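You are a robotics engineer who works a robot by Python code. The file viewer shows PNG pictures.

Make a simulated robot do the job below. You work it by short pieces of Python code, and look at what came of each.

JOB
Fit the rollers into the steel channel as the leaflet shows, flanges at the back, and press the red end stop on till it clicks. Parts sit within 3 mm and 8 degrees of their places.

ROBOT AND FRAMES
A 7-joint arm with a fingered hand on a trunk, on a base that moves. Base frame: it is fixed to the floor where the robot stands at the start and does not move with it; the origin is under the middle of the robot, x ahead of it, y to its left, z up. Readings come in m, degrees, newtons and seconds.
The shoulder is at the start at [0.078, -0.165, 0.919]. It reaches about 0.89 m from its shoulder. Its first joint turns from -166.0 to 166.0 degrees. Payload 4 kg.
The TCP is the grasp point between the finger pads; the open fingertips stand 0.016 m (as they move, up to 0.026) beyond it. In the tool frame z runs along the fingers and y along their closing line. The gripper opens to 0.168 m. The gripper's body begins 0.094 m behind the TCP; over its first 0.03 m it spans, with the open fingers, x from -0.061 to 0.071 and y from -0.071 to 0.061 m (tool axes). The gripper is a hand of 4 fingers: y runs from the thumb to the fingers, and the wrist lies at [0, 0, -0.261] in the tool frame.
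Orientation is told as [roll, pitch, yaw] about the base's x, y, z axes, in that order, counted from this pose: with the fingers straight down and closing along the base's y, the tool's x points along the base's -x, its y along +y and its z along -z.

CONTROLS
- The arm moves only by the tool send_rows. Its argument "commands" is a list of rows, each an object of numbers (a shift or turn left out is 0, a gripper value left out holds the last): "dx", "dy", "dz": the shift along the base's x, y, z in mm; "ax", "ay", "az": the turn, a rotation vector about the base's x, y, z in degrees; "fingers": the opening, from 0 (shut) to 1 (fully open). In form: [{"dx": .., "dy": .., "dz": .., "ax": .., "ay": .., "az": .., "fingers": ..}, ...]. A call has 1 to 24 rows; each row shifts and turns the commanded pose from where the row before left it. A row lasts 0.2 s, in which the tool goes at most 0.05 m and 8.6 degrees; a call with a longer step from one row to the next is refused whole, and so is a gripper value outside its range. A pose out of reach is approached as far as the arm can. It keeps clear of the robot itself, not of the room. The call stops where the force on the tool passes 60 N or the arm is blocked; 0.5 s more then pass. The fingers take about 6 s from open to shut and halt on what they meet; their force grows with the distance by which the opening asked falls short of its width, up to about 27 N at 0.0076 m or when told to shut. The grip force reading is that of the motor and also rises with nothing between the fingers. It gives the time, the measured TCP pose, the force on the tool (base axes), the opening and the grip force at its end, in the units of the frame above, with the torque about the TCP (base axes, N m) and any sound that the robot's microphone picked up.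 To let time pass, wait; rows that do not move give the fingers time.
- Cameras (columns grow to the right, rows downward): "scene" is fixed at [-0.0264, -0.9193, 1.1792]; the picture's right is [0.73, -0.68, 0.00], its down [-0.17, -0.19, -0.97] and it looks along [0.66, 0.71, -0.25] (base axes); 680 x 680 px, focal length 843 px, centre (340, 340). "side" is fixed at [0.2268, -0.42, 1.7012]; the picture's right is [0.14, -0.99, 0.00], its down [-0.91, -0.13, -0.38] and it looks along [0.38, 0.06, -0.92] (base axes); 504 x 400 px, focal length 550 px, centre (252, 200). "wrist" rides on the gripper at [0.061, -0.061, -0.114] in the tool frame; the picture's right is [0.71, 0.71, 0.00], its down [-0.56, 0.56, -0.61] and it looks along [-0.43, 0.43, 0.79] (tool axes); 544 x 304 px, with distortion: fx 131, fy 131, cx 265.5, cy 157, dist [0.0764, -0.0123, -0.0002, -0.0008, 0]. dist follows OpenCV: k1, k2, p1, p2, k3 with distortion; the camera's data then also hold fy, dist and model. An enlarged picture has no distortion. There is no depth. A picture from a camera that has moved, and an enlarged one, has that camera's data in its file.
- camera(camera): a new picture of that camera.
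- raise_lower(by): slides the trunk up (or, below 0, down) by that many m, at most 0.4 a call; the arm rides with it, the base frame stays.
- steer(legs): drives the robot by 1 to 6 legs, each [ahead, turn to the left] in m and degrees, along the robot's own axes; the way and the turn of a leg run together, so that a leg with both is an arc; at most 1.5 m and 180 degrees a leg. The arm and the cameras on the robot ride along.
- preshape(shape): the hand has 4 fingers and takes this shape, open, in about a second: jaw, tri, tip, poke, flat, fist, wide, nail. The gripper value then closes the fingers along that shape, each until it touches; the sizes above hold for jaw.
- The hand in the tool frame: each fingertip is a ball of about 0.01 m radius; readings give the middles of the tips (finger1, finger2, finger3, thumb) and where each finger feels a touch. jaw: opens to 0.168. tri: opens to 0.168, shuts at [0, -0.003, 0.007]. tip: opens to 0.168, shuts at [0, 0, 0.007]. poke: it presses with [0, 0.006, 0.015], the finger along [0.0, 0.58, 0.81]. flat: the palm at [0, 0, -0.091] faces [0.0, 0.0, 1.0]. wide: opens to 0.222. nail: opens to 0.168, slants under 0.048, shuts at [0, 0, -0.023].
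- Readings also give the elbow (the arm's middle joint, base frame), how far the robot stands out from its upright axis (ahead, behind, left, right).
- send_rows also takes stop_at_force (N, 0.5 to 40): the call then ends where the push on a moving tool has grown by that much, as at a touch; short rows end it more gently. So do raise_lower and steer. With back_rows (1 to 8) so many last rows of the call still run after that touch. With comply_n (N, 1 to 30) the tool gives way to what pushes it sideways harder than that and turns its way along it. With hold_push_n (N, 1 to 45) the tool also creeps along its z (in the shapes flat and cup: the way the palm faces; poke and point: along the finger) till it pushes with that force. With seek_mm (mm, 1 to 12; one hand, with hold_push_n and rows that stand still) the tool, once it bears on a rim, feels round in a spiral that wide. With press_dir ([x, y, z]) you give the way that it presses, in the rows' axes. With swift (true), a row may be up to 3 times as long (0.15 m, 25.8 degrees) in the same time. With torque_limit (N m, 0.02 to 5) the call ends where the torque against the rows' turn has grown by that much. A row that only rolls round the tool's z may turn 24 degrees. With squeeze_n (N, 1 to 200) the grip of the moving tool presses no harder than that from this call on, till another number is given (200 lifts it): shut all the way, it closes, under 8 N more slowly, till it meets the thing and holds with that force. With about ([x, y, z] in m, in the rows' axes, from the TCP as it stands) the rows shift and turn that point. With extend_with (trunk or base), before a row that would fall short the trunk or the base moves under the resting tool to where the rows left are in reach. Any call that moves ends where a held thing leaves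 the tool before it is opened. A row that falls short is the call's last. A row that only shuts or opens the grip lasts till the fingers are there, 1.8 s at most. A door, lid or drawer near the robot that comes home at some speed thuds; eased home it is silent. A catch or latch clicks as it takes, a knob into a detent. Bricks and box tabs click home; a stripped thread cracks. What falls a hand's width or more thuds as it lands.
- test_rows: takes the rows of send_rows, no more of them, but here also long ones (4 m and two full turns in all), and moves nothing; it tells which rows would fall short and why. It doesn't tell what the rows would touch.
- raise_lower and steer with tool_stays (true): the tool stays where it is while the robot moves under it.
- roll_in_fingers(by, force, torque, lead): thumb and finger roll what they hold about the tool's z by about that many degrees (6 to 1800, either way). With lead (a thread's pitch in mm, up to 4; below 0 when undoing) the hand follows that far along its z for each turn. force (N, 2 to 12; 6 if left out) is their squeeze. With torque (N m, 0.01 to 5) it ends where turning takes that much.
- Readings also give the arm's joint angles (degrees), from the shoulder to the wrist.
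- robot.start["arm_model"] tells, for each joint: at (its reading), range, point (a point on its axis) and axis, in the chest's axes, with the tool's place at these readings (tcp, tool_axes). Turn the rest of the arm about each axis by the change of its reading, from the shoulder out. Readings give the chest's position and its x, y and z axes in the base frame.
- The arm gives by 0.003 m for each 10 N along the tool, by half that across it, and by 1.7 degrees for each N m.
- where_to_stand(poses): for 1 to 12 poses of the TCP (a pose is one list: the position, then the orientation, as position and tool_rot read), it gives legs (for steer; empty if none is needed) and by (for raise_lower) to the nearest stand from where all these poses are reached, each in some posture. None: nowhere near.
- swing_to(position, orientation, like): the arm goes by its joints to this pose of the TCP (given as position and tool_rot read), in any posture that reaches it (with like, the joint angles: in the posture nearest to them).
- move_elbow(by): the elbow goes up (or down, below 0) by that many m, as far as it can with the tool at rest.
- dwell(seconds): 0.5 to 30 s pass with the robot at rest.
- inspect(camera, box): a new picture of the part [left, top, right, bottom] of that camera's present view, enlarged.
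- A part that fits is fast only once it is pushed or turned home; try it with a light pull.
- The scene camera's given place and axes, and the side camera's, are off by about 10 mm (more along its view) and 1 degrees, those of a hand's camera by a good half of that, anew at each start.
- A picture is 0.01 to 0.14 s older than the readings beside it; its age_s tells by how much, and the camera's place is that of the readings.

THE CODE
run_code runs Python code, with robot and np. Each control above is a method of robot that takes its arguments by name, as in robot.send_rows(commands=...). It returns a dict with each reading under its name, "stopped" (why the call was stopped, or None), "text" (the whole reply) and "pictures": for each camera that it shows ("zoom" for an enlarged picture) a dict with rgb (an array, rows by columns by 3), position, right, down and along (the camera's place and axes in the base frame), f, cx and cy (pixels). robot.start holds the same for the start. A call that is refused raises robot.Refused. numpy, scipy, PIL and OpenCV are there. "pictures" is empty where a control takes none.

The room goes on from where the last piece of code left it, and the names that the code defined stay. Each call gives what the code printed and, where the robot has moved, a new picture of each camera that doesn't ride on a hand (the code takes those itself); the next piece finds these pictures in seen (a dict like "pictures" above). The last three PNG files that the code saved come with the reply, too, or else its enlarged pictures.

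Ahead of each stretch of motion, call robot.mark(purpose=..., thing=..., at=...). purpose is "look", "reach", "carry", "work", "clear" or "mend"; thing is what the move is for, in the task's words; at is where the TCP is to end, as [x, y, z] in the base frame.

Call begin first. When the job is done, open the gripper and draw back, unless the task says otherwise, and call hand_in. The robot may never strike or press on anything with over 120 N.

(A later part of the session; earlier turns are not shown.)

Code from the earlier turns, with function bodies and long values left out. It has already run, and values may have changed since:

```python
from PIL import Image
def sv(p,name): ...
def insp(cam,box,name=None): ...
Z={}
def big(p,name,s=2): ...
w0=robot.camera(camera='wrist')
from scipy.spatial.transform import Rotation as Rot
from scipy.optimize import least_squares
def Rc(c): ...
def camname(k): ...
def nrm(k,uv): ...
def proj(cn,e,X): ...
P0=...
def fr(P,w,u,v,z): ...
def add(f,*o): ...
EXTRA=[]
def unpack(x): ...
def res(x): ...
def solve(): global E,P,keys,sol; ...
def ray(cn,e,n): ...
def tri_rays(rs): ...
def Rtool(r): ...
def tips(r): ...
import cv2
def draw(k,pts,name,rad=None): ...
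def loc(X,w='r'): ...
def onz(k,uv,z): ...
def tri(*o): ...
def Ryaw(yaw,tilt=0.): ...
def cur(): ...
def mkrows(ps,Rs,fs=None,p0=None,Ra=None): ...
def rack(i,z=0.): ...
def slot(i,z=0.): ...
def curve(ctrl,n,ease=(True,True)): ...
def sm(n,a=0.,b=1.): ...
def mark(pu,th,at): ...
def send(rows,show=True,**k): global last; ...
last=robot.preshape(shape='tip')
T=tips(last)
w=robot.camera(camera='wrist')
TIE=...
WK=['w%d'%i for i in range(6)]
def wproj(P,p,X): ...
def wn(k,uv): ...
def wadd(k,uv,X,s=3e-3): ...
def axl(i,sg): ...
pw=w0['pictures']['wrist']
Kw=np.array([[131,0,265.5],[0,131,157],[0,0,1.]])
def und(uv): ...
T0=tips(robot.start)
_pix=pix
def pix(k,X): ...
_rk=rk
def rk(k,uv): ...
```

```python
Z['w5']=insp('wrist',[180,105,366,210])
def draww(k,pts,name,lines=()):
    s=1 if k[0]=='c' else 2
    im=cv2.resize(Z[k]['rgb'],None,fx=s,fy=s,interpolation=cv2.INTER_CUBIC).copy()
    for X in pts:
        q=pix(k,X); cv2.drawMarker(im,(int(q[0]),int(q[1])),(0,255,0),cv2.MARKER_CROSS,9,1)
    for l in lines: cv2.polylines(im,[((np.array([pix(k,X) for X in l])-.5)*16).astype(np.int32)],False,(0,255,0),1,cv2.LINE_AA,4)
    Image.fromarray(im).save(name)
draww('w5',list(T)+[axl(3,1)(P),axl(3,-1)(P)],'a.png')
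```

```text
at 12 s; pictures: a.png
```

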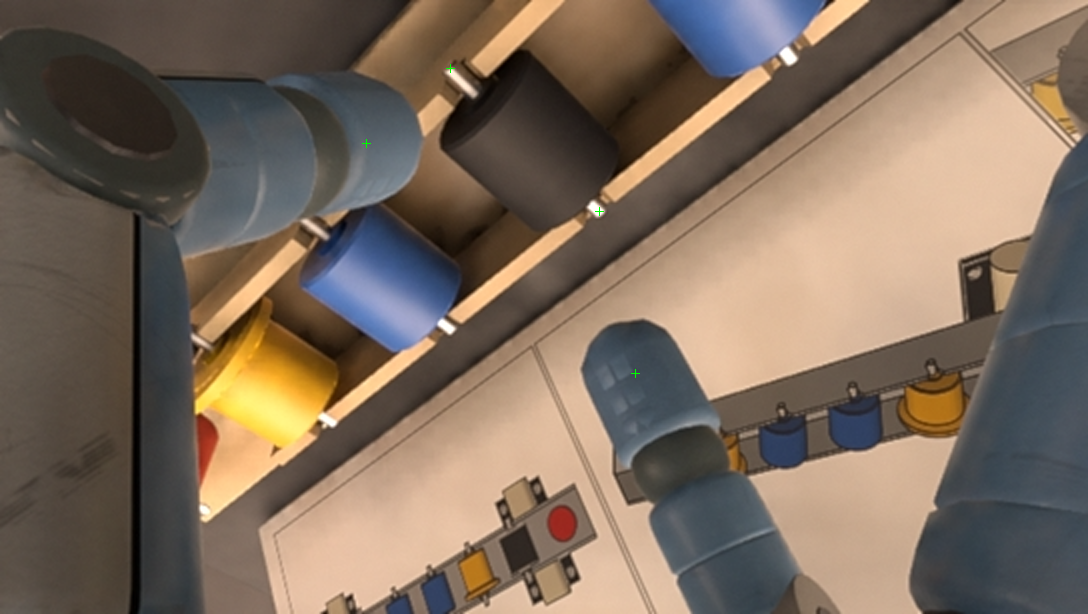

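```python
a,ea=tri(('w5',(680,463)),('c10',(564,170))); b,eb=tri(('w5',(274,155)),('c10',(181,285)))
print(loc(a),ea,loc(b),eb,loc((a+b)/2))
print('bottoms',loc(tri(('c10',(232,439)),('w5',(400,110)))[0]))
o,d=rk('c10',(230,439)); X=T[3]; s=(X[:2]-o[:2])@d[:2]/(d[:2]@d[:2]); print(loc(o+s*d),loc(X))
o,d=rk('c10',(525,343)); X=T[1]; s=(X[:2]-o[:2])@d[:2]/(d[:2]@d[:2]); print(loc(o+s*d),loc(X))
```

```text
[199.2506  40.0772  73.9282] 0.0006695987739851803 [200.7638 -53.4153  73.6003] 0.00038016875227107715 [200.0072  -6.669   73.7642]
bottoms [196.7458 -37.6576  40.1247]
[199.5609 -40.2759  41.8274] [198.4559 -41.4503  56.17  ]
[200.5971  31.1442  43.5494] [198.5856  29.2507  56.47  ]
at 12 s; pictures: none, as the robot has not moved
```

```python
RU=np.array([-.3,.4,-.3,.5,.3,-.7])*1e-3
def rack(i,z=0.,du=-.0006,dv=.0004): return fr(P,'r',P['a1']+i*P['rp']+RU[i]+du,dv,z)
YAW=np.degrees(P['ra'])-90
tgt=rack(3,.0205); mark('reach','black roller',tgt)
p0,_=cur(); n=8
send(mkrows(curve([p0,rack(3,.045),tgt],n),[Ryaw(YAW)]*n,[.043/.168]*n),stop_at_force=4)
print(loc(last['position']))
def box(cn,X,w):
    q=pix('c0' if cn=='scene' else 's0',X)/(1 if cn=='scene' else 2); h=w if cn=='scene' else w*400/504
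    return [int(q[0]-w/2),int(q[1]-h/2),int(q[0]-w/2)+int(w),int(q[1]-h/2)+int(h)]
def look(dz=-.02,wb=[205,115,325,183]):
    X=np.array(last['position'])+[0,0,dz]
    Z['c']=insp('scene',box('scene',X,114),'a.png')
    Z['w']=insp('wrist',wb); big(Z['w'],'b.png')
look()
```

```text
time: 14.1
position: [0.6201, -0.3904, 0.8354]
tool_rot: [0.0, 0.0, -95.5]
contact_force: [0.1, 0.8, -0.3]
moment: [0.02, 0.01, 0.02]
opening: 0.0429
grasp_force: 0.1
shape: tip
fingertips: [[0.1235, -0.0003, -0.0127], [0.0001, 0.0307, 0.0069], [-0.1237, -0.0002, -0.0128], [0.0001, -0.0311, 0.0068]]
joint angles: [7.2, -10.2, 19.5, 106.1, 0.2, 54.4, -27.0]
elbow: [0.4059, -0.2546, 1.2328]
joints allow a turn about the tool's z of: [210.0, -150.0]
trunk travel left (down, up): [-0.482, 0.108]
robot x, y, heading: [0.1277, -0.0398, -35.3]
stands out: [0.676, 0.263, 0.267, 0.267]
chest position: [0.1307, -0.0409, 0.9988]
chest axes: [[0.8161, -0.5779, -0.0001], [0.5779, 0.8161, -0.0001], [0.0001, 0.0, 1.0]]
[198.013   2.111  19.97 ]
at 14 s; pictures: scene, side, a.png, b.png
```

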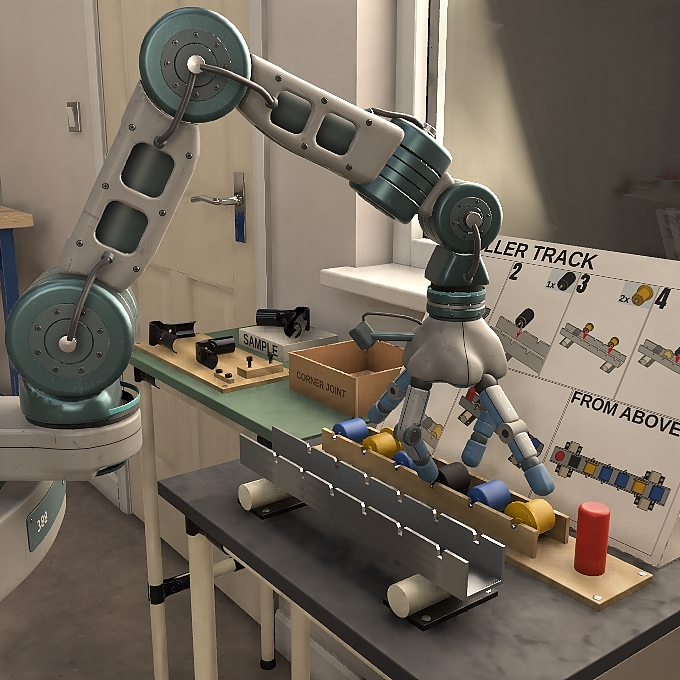

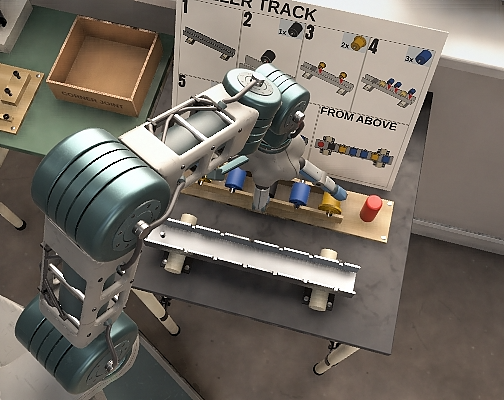

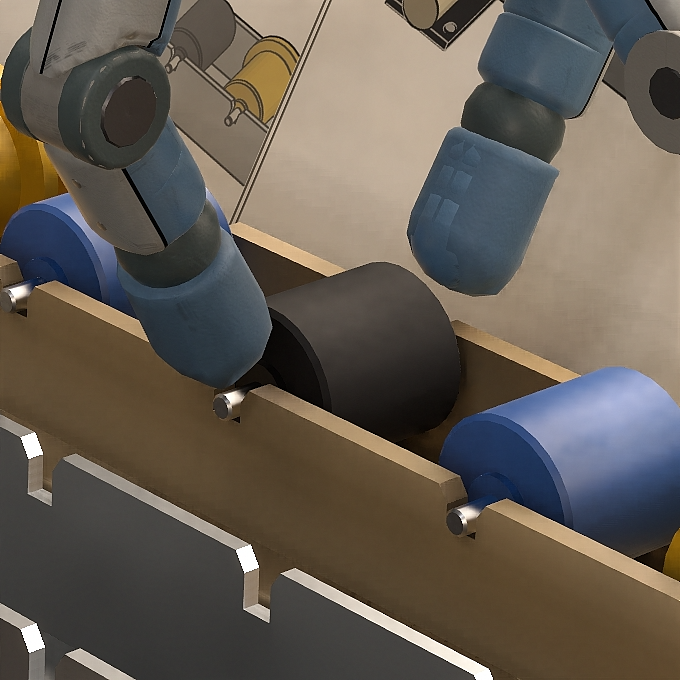

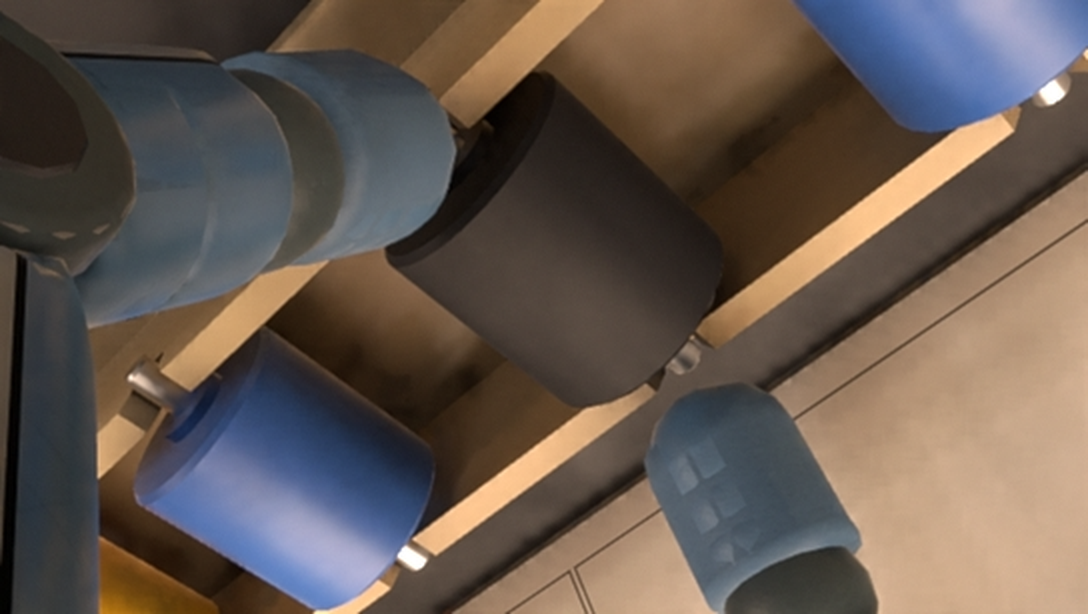

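```python
Z['c12']=Z['c'];Z['w12']=Z['w']; H2=last
for o in [(('c12',(444,215)),('w12',(695,468))),(('c12',(454,185)),('w12',(716,505))),(('c12',(457,522)),('w12',(140,374))),(('c12',(513,124)),('w12',(801,612)))]:
    X,e=tri(*o); print(loc(X),round(e*1e3,2))
print([loc(t) for t in tips(last)])
def circ(c,ax,r,n=48):
    ax=np.array(ax,float); a=np.cross(ax,[0.1,0.2,1.]); a/=np.linalg.norm(a); b=np.cross(ax,a)
    return [c+r*(np.cos(t)*a+np.sin(t)*b) for t in np.linspace(0,2*np.pi,n)]
def UV():
    a=P['ra']; return np.array([np.sin(a),-np.cos(a),0]),np.array([np.cos(a),np.sin(a),0])
U,V=UV()
def rollerlines(c): return [circ(c+s*.016*V,V,.016) for s in (1,-1)]+[circ(c+s*.027*V,V,.0025) for s in (1,-1)]
c=rack(3,-P['ad'],0,0)
draww('c12',tips(last),'a.png',rollerlines(c)); draww('w12',tips(last),'b.png',rollerlines(c))
def onu(k,uv,u,w='r'):
    o,d=rk(k,uv); return o+d*((fr(P,w,u,0,0)-o)@U)/(d@U)
print('thumb outline',[np.round(loc(onu('c12',uv,.1986)),1) for uv in [(232,245),(262,295),(272,325),(265,352),(245,375),(221,388),(180,374),(150,345)]])
```

```text
[198.5641  25.8808  18.9853] 0.24
[198.1415  28.5865  24.0388] 0.25
[254.9134 -26.2404  -4.809 ] 0.29
[198.0133  43.4616  32.27  ] 0.39
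[array([74.515 ,  1.3388, 32.67  ]), array([197.7956,  32.8104,  13.07  ]), array([321.7129,   2.3839,  32.77  ]), array([198.0319, -28.9892,  13.17  ])]
thumb outline [array([198.6, -27. ,  26.5]), array([198.6, -19.2,  15.1]), array([198.6, -16.5,   8.6]), array([198.6, -18. ,   3.8]), array([198.6, -22.7,   0.6]), array([198.6, -28.5,  -0.3]), array([198.6, -38.5,   5.1]), array([198.6, -45.9,  12.5])]
at 14 s; pictures: a.png, b.png
```

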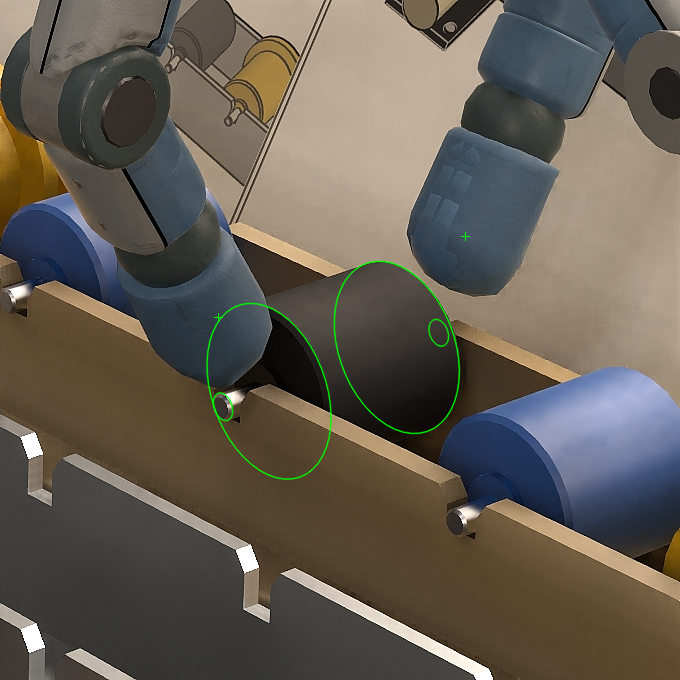

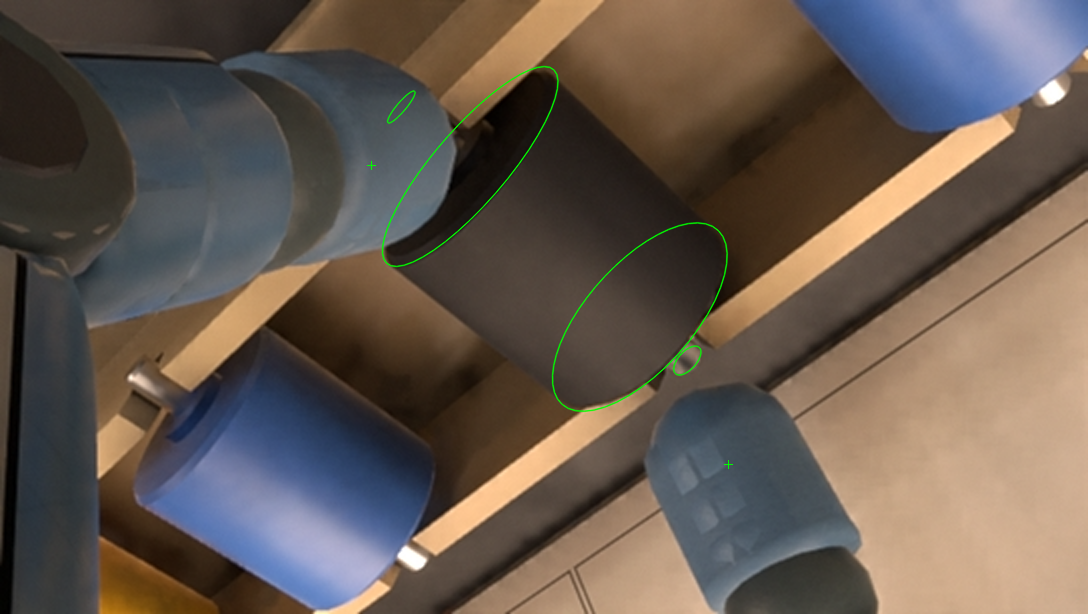

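```python
def row(du=0,dv=0,dz=0,f=None):
    d=du*U+dv*V+np.array([0,0,dz]); r=dict(dx=float(d[0]),dy=float(d[1]),dz=float(d[2]))
    if f is not None: r['fingers']=f/.168
    return r
def brief(w='r'):
    F=np.array(last['contact_force'])
    print('t',last['time'],'stop',last['stopped'],'loc',np.round(loc(last['position'],w),1),'rot',last['tool_rot'],'Fuvz',np.round([F@U,F@V,F[2]],1),'open',last['opening'],'grip',last['grasp_force'])
    skip=('time','position','tool_rot','contact_force','opening','grasp_force','shape','elbow','joints allow','trunk','robot x','stands','chest','moment')
    for l in last['text'].split('\n'):
        if not l.startswith(skip): print('   ',l)
mark('reach','black roller',rack(3,.018))
send([row(0,-.8,-.5,.039),row(0,-.8,-.5)]+[row(0,0,-.5)]*5,False,stop_at_force=2); brief(); look()
```

```text
t 15.8 stop None loc [198.4  -0.3  17.1] rot [0.0, 0.0, -95.5] Fuvz [1.  0.1 0.3] open 0.0389 grip 0.2
    fingertips: [[0.124, -0.0002, -0.0128], [0.0003, 0.0292, 0.0066], [-0.1236, 0.0002, -0.0124], [-0.0006, -0.0283, 0.0066]]
    joint angles: [7.4, -10.2, 19.5, 106.8, 0.2, 53.7, -27.1]
at 16 s; pictures: scene, side, a.png, b.png
```

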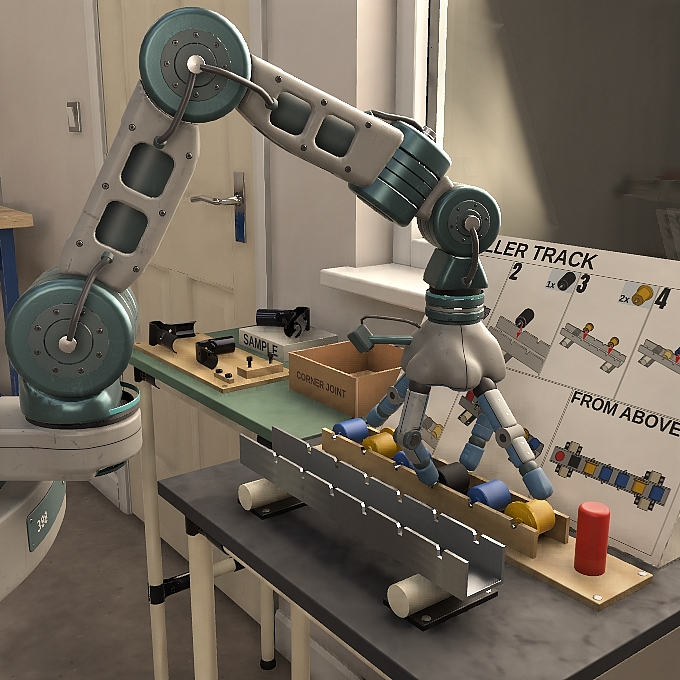

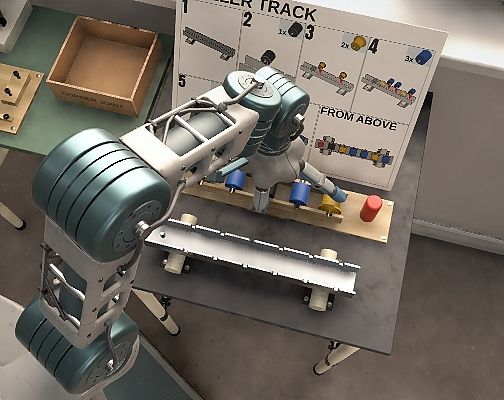

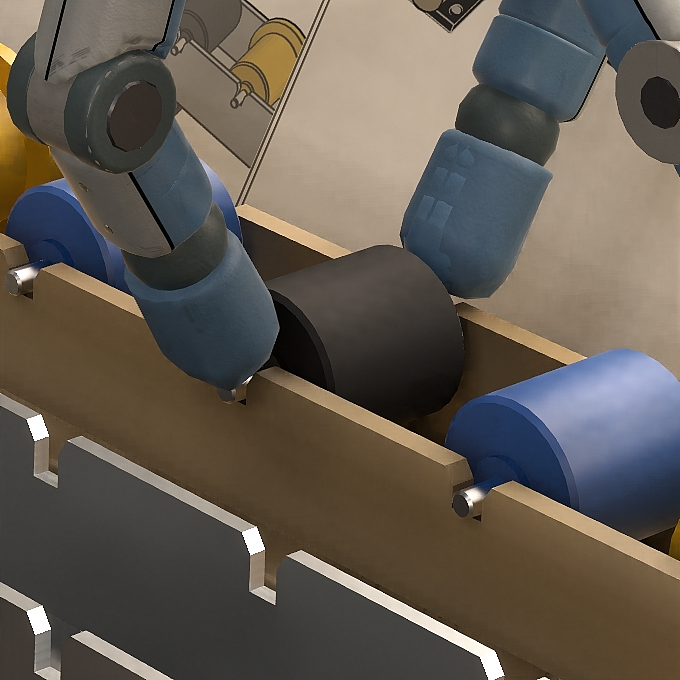

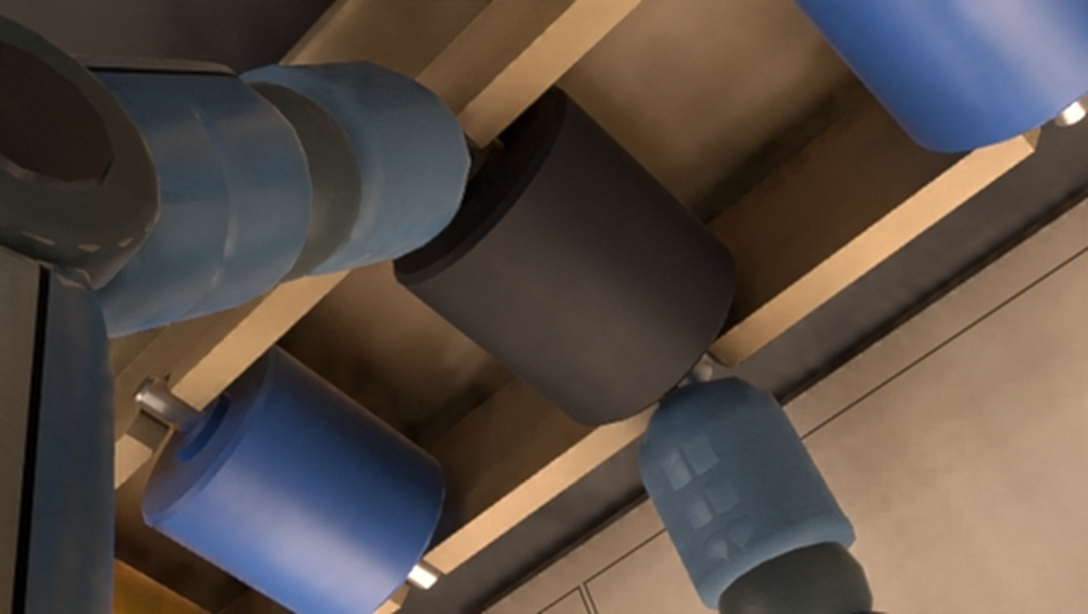

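```python
send([row(f=0)],False,squeeze_n=8); brief(); look()
```

```text
t 17.1 stop None loc [198.4  -0.5  17. ] rot [0.0, 0.0, -95.6] Fuvz [ 0.  -0.4  0.3] open 0.0329 grip 8.2
    mean force: [-0.16, 0.14, 0.29]
    fingertips: [[0.113, -0.0004, -0.0039], [-0.0001, 0.0269, 0.0054], [-0.1118, -0.0004, -0.004], [0.0, -0.024, 0.0056]]
    touch: [[0.1138, -0.0003, 0.0051], [-0.0038, 0.0257, 0.0139], -, [-0.0037, -0.0226, 0.0147]]
    joint angles: [7.4, -10.2, 19.5, 106.8, 0.2, 53.7, -27.1]
at 18 s; pictures: scene, side, a.png, b.png
```

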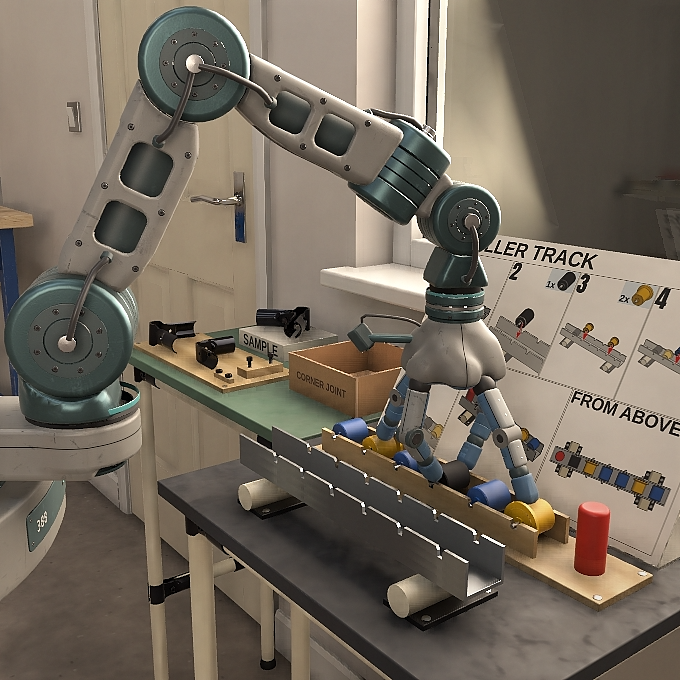

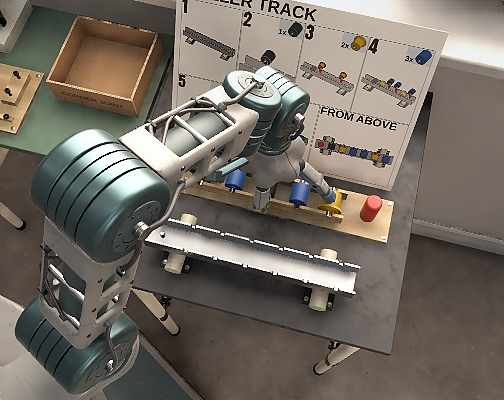

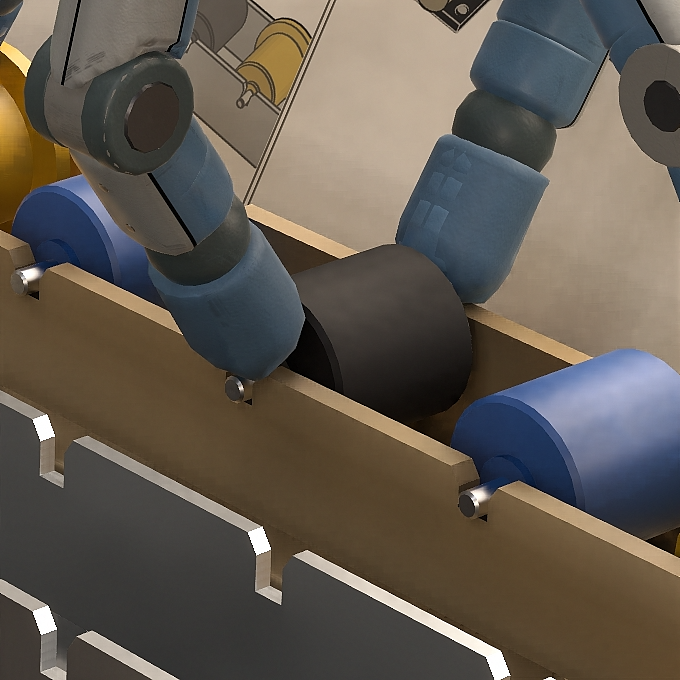

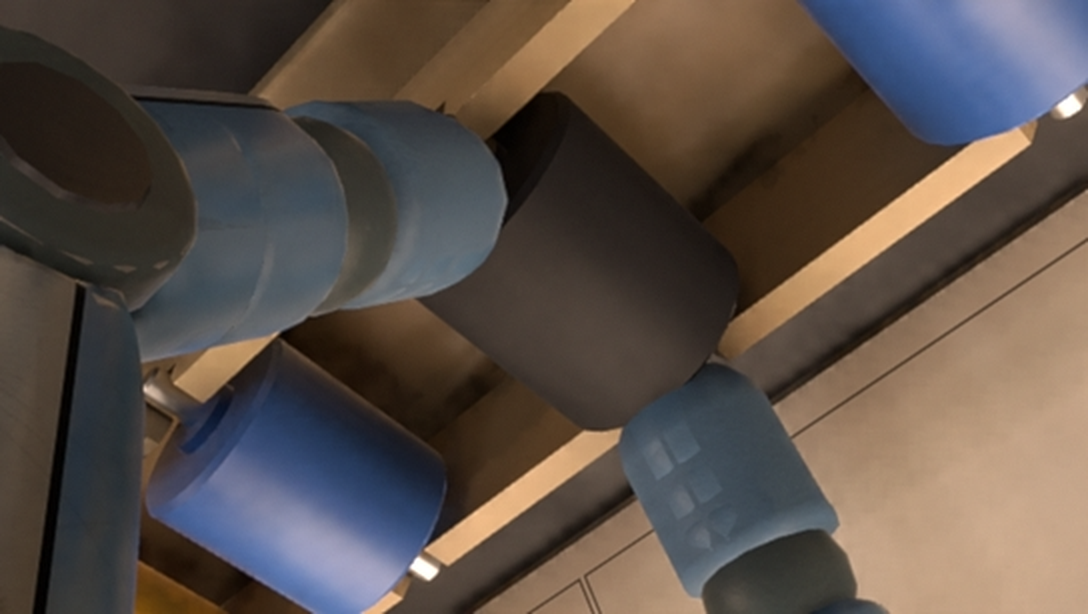

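```python
mark('carry','black roller',slot(0,.017))
send([row(dz=d) for d in (1.5,3,5,7,7,5)],False); brief(); look()
```

```text
t 19.2 stop None loc [197.9  -0.8  45.7] rot [0.1, -0.1, -95.5] Fuvz [ 0.1 -0.5 -0.2] open 0.0321 grip 8.2
    fingertips: [[0.0982, -0.0001, 0.005], [-0.0003, 0.0245, 0.006], [-0.0972, -0.0001, 0.0057], [0.0007, -0.0232, 0.0061]]
    touch: [-, [0.0002, 0.0181, 0.0064], -, [0.0003, -0.0159, 0.0057]]
    joint angles: [7.2, -10.1, 16.7, 104.6, 0.2, 58.6, -27.1]
at 19 s; pictures: scene, side, a.png, b.png
```

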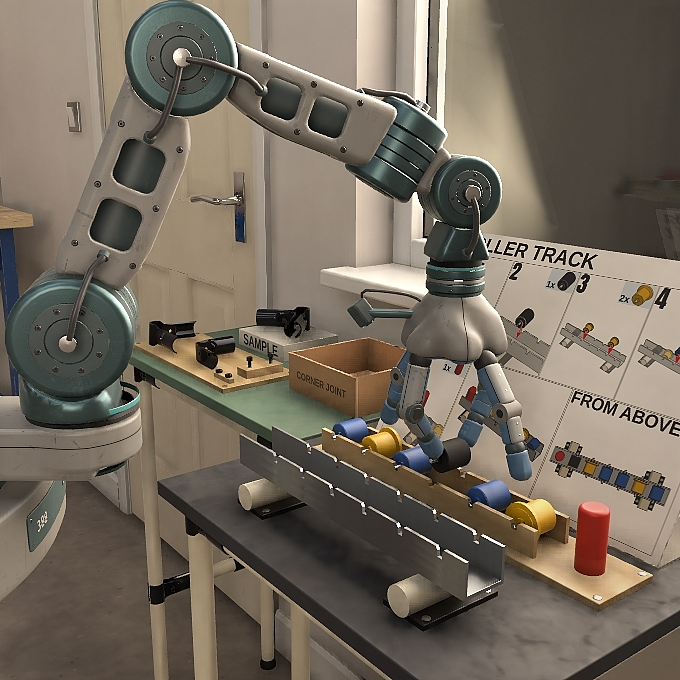

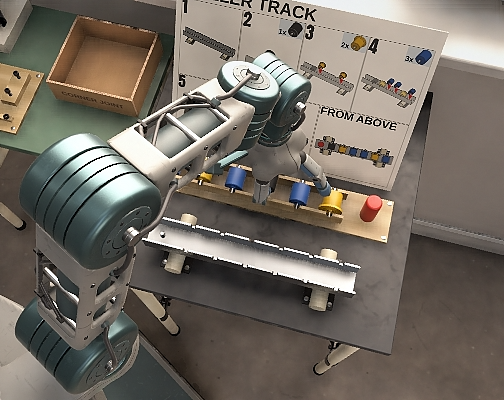

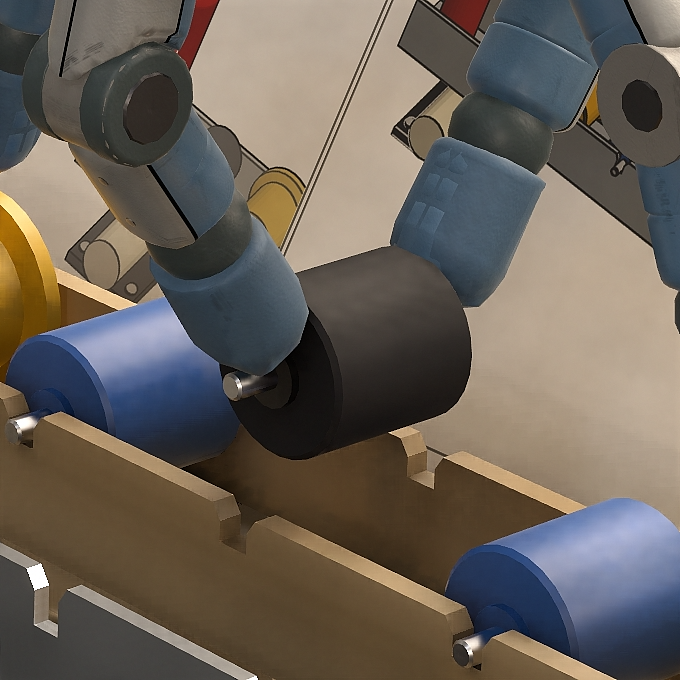

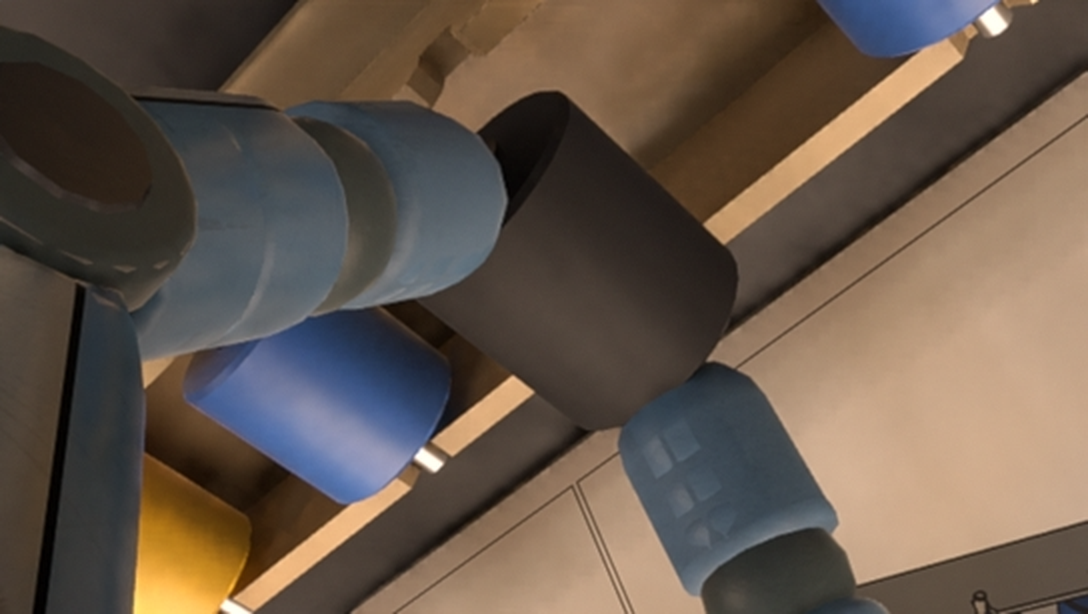

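```python
def slot(i,z=0.,du=0.,dv=0.): return fr(P,'c',P['n1']-.00285+i*P['pit']+du,dv,z)
tgt=slot(0,.042,0.0003,-.0007); p0,_=cur(); n=13
mark('carry','black roller',slot(0,.017))
send(mkrows(curve([p0,p0+[0,0,.055],slot(0,.075),tgt],n),[Ryaw(YAW)]*n),False); brief('c'); look(wb=[205,100,335,173])
Z['s']=insp('side',box('side',slot(0,.02),84)); big(Z['s'],'c.png')
```

```text
t 22.2 stop None loc [73.6  0.1 41.1] rot [-0.2, 0.0, -96.0] Fuvz [-0.2  1.2 -0.9] open 0.0321 grip 7.9
    fingertips: [[0.0982, -0.0001, 0.005], [-0.0003, 0.0245, 0.006], [-0.0972, -0.0001, 0.0057], [0.0007, -0.0232, 0.0061]]
    touch: [-, [0.0003, 0.0181, 0.0058], -, [0.0001, -0.0161, 0.0062]]
    joint angles: [5.3, -14.5, -20.4, 139.5, 0.1, 61.0, -20.2]
at 22 s; pictures: scene, side, a.png, b.png, c.png
```

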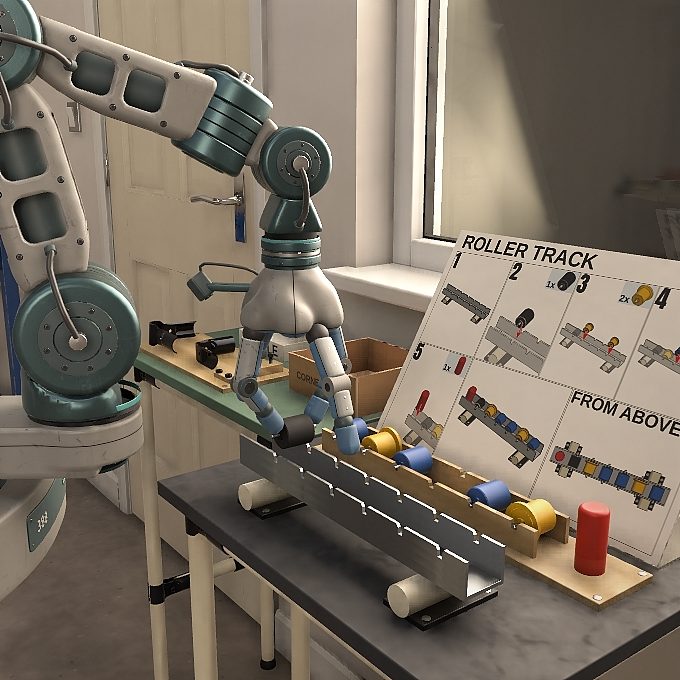

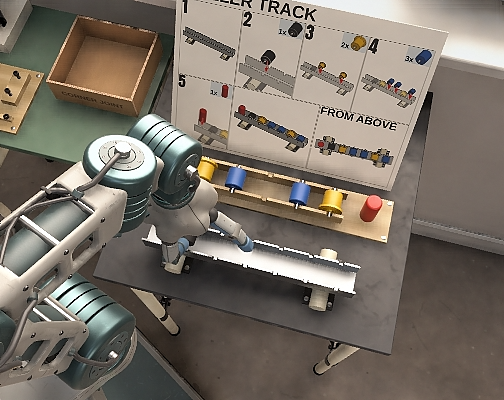

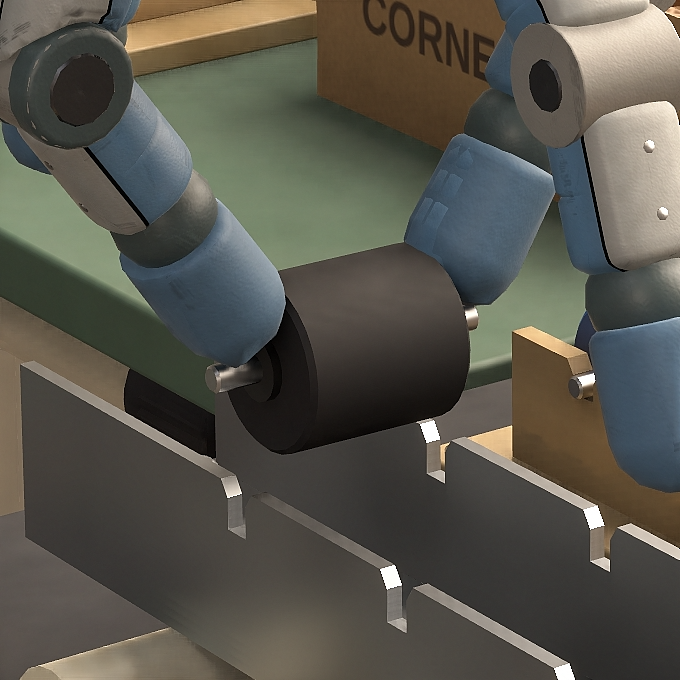

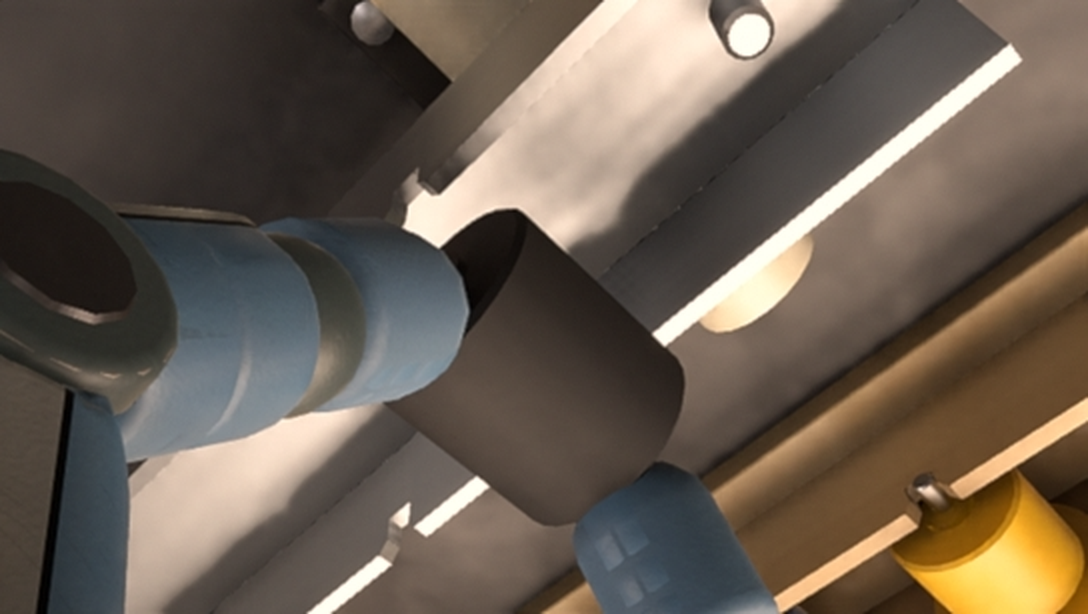

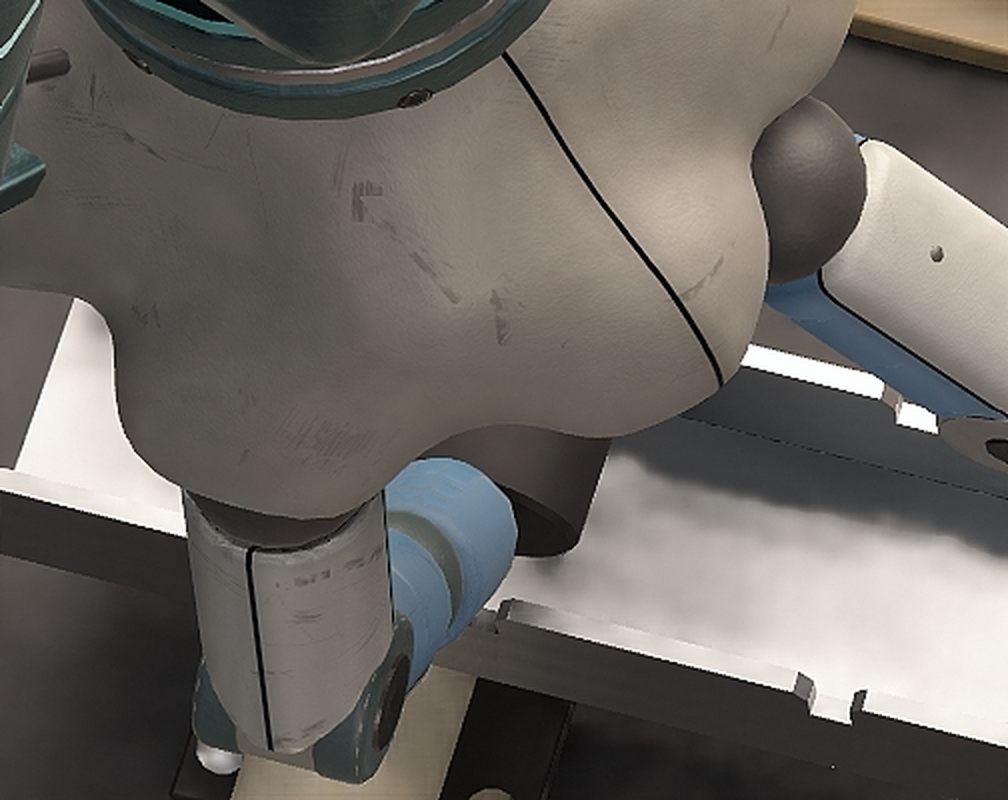

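```python
Z['c13'],Z['w13'],Z['s13']=Z['c'],Z['w'],Z['s']; H3=last
P0.update(pu=.024,pv=0.,pz=-.015)
pin=lambda P:fr(P,'c',P['pu'],P['pv'],P['pz'])
add(pin,('s1',(325,398)))
wadd('w13',(749,35),pin,2e-3)
wadd('w13',(1009,44),lambda P:fr(P,'c',0,P['wi'],0),2e-3); wadd('w13',(1022,58),lambda P:fr(P,'c',0,P['wo'],0),2e-3)
def ntop(i,s,v): return lambda P:fr(P,'c',P['n1']-.00285+i*P['pit']+s*.0048,{'fo':-P['wo'],'fi':-P['wi'],'bi':P['wi'],'bo':P['wo']}[v],0)
wadd('w13',(415,526),ntop(1,-1,'bi'),2e-3); wadd('w13',(425,536),ntop(1,-1,'bo'),2e-3); wadd('w13',(381,556),ntop(1,1,'bi'),2e-3); wadd('w13',(440,193),ntop(0,-1,'fi'),2e-3)
wadd('w12',(140,374),axl(4,-1)); wadd('w12',(418,560),axl(4,1)); wadd('w12',(1055,93),axl(2,1))
solve(); U,V=UV()
def sdf(X,c,ax):
    d=X-c; a=np.abs(d@ax); r=np.sqrt(np.maximum((d*d).sum(-1)-a*a,0))
    return np.maximum(np.maximum(r-.016,a-.017),(r+a-.032)/np.sqrt(2))
def fitroller(sil,pts,c0,w='c'):
    rays=[rk(k,uv) for k,uv in sil]
    def f(x):
        c=x[:3]; ax=V+x[3]*U+np.array([0,0,x[4]]); ax/=np.linalg.norm(ax); r=[]
        for o,d in rays:
            t=(c-o)@d+np.linspace(-.03,.03,1201); r.append(sdf(o+t[:,None]*d,c,ax).min()*1e3)
        for k,uv,s in pts:
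            o,d=rk(k,uv); r+=list(np.cross(c+s*.027*ax-o,d)*1e3)
        return np.r_[r,x[3:]*5]
    s=least_squares(f,np.r_[c0,0,0],x_scale=[1e-3]*3+[.02]*2,diff_step=None)
    print('roller',np.round(loc(s.x[:3],w),1),'ang',np.round(np.degrees(s.x[3:]),1),'res',np.round(s.fun,1)); return s.x[:3]
c=fitroller([('w13',u) for u in [(512,209),(590,270),(660,341),(684,385),(670,440),(555,525),(470,471),(400,413),(465,226)]]+[('c13',u) for u in [(340,256),(370,434),(283,453),(469,360)]]+[('s13',(597,480)),('s13',(545,556))],[('c13',(214,379),-1)],slot(0,.02))
print('tcp',loc(last['position'],'c'),'slot',loc(slot(0),'c'))
def chanlines(): return [[fr(P,'c',u,v,0) for u in np.linspace(0,P['L'],30)] for v in (P['wi'],-P['wi'])]
draww('w13',[pin(P)]+[ntop(i,s,v)(P) for i in (0,1) for s in (1,-1) for v in ('bi','fi')],'a.png',rollerlines(c)); draww('c13',[],'b.png',rollerlines(c))
```

```text
rms 0.7682022449334431 max 3.715740584365246
scene [-15.1  -8.1   8.6] [-0.12 -0.15  0.26]
side [ 4.9  5.1 -0.6] [-0.51  0.26  0.53]
{'cx': (501.9, 0.5), 'cy': (-203.5, 0.4), 'cz': (845.8, 0.4), 'ca': (-100.4, 1.6), 'L': (353.7, 0.5), 'wi': (19.9, 0.1), 'wo': (22.9, 0.1), 'H': (34.8, 0.2), 'n1': (77.3, 0.2), 'pit': (49.9, 0.1), 'nd': (8.9, 0.1), 'rx': (638.0, 0.6), 'ry': (-192.7, 0.5), 'rz': (815.2, 0.5), 'ra': (-99.5, 1.7), 'RL': (338.4, 0.5), 'rwi': (21.0, 0.1), 'rwo': (25.8, 0.2), 'RH': (27.9, 0.2), 'a1': (24.6, 0.3), 'rp': (57.7, 0.1), 'ad': (4.6, 0.2), 'al': (27.0, 0.1), 'sv1': (-32.8, 0.3), 'sv2': (33.2, 0.3), 'su': (416.2, 0.6), 'sz': (-27.3, 0.3), 'bu': (423.1, 0.6), 'bv1': (-39.3, 0.3), 'bv2': (39.5, 0.3), 'w0': (-3.5, 1.0), 'w1': (2.3, 0.8), 'w2': (4.1, 0.5), 'w3': (-11.1, 4.3), 'w4': (-13.0, 5.2), 'w5': (0.3, 2.9), 'pu': (24.9, 0.3), 'pv': (0.2, 0.5), 'pz': (-17.4, 1.5)}
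roller [73.6  1.  20.6] ang [1.7 0.1] res [-0.5  0.1  0.1 -0.3 -0.  -0.2  0.1  0.1 -0.  -0.2  0.2 -0.2 -0.2 -0.4
 -0.3 -0.1  0.1  0.   0.2  0. ]
tcp [74.0742  0.1756 41.199 ] slot [74.4109  0.      0.    ]
at 22 s; pictures: a.png, b.png
```

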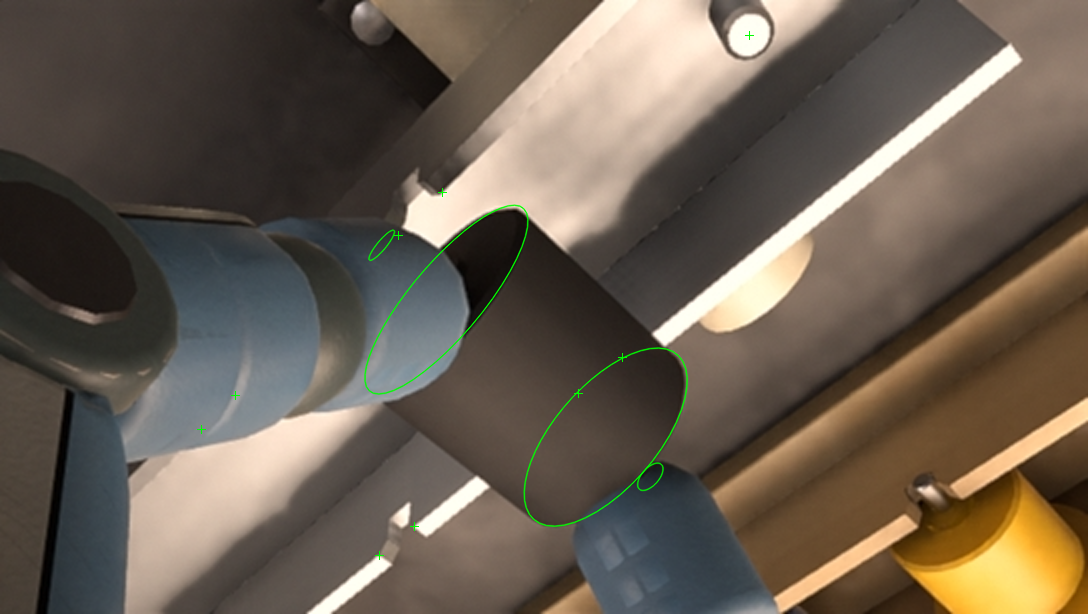

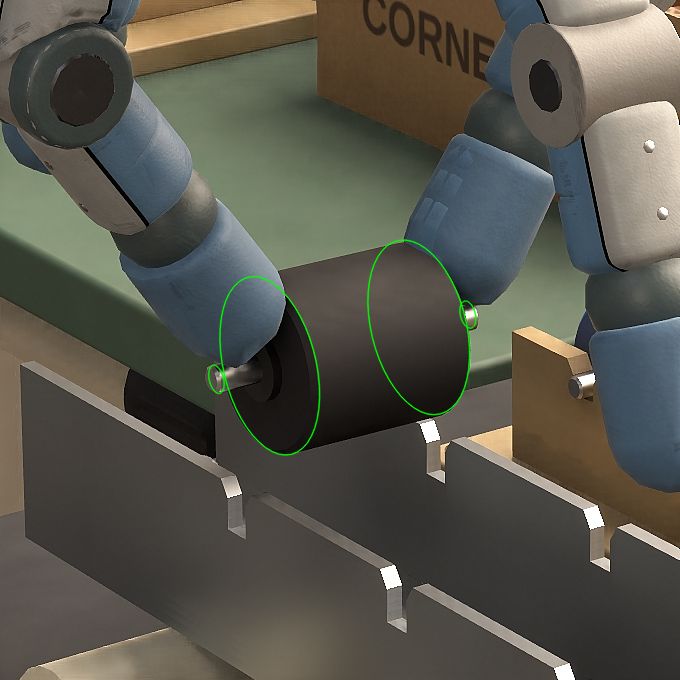

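```python
rows=[row(.4,-.5,-3),row(.4,-.5,-5),row(dz=-5),row(dz=-4),row(dz=-3),row(dz=-2),row(dz=-1.5),row(dz=-1)]
rows[0]['az']=.5; rows[1]['az']=.5
send(rows,False,stop_at_force=3); brief('c'); look(wb=[205,100,335,173])
```

```text
t 24.0 stop None loc [74.  -0.9 17.6] rot [-0.2, 0.0, -95.2] Fuvz [0.7 0.3 0.5] open 0.0321 grip 7.9
    fingertips: [[0.0982, -0.0001, 0.005], [-0.0003, 0.0245, 0.006], [-0.0972, -0.0001, 0.0057], [0.0007, -0.0232, 0.0061]]
    touch: [-, [0.0, 0.018, 0.0061], -, [0.0009, -0.0164, 0.0062]]
    joint angles: [5.5, -14.6, -17.9, 142.8, 0.1, 55.2, -21.1]
at 24 s; pictures: scene, side, a.png, b.png
```

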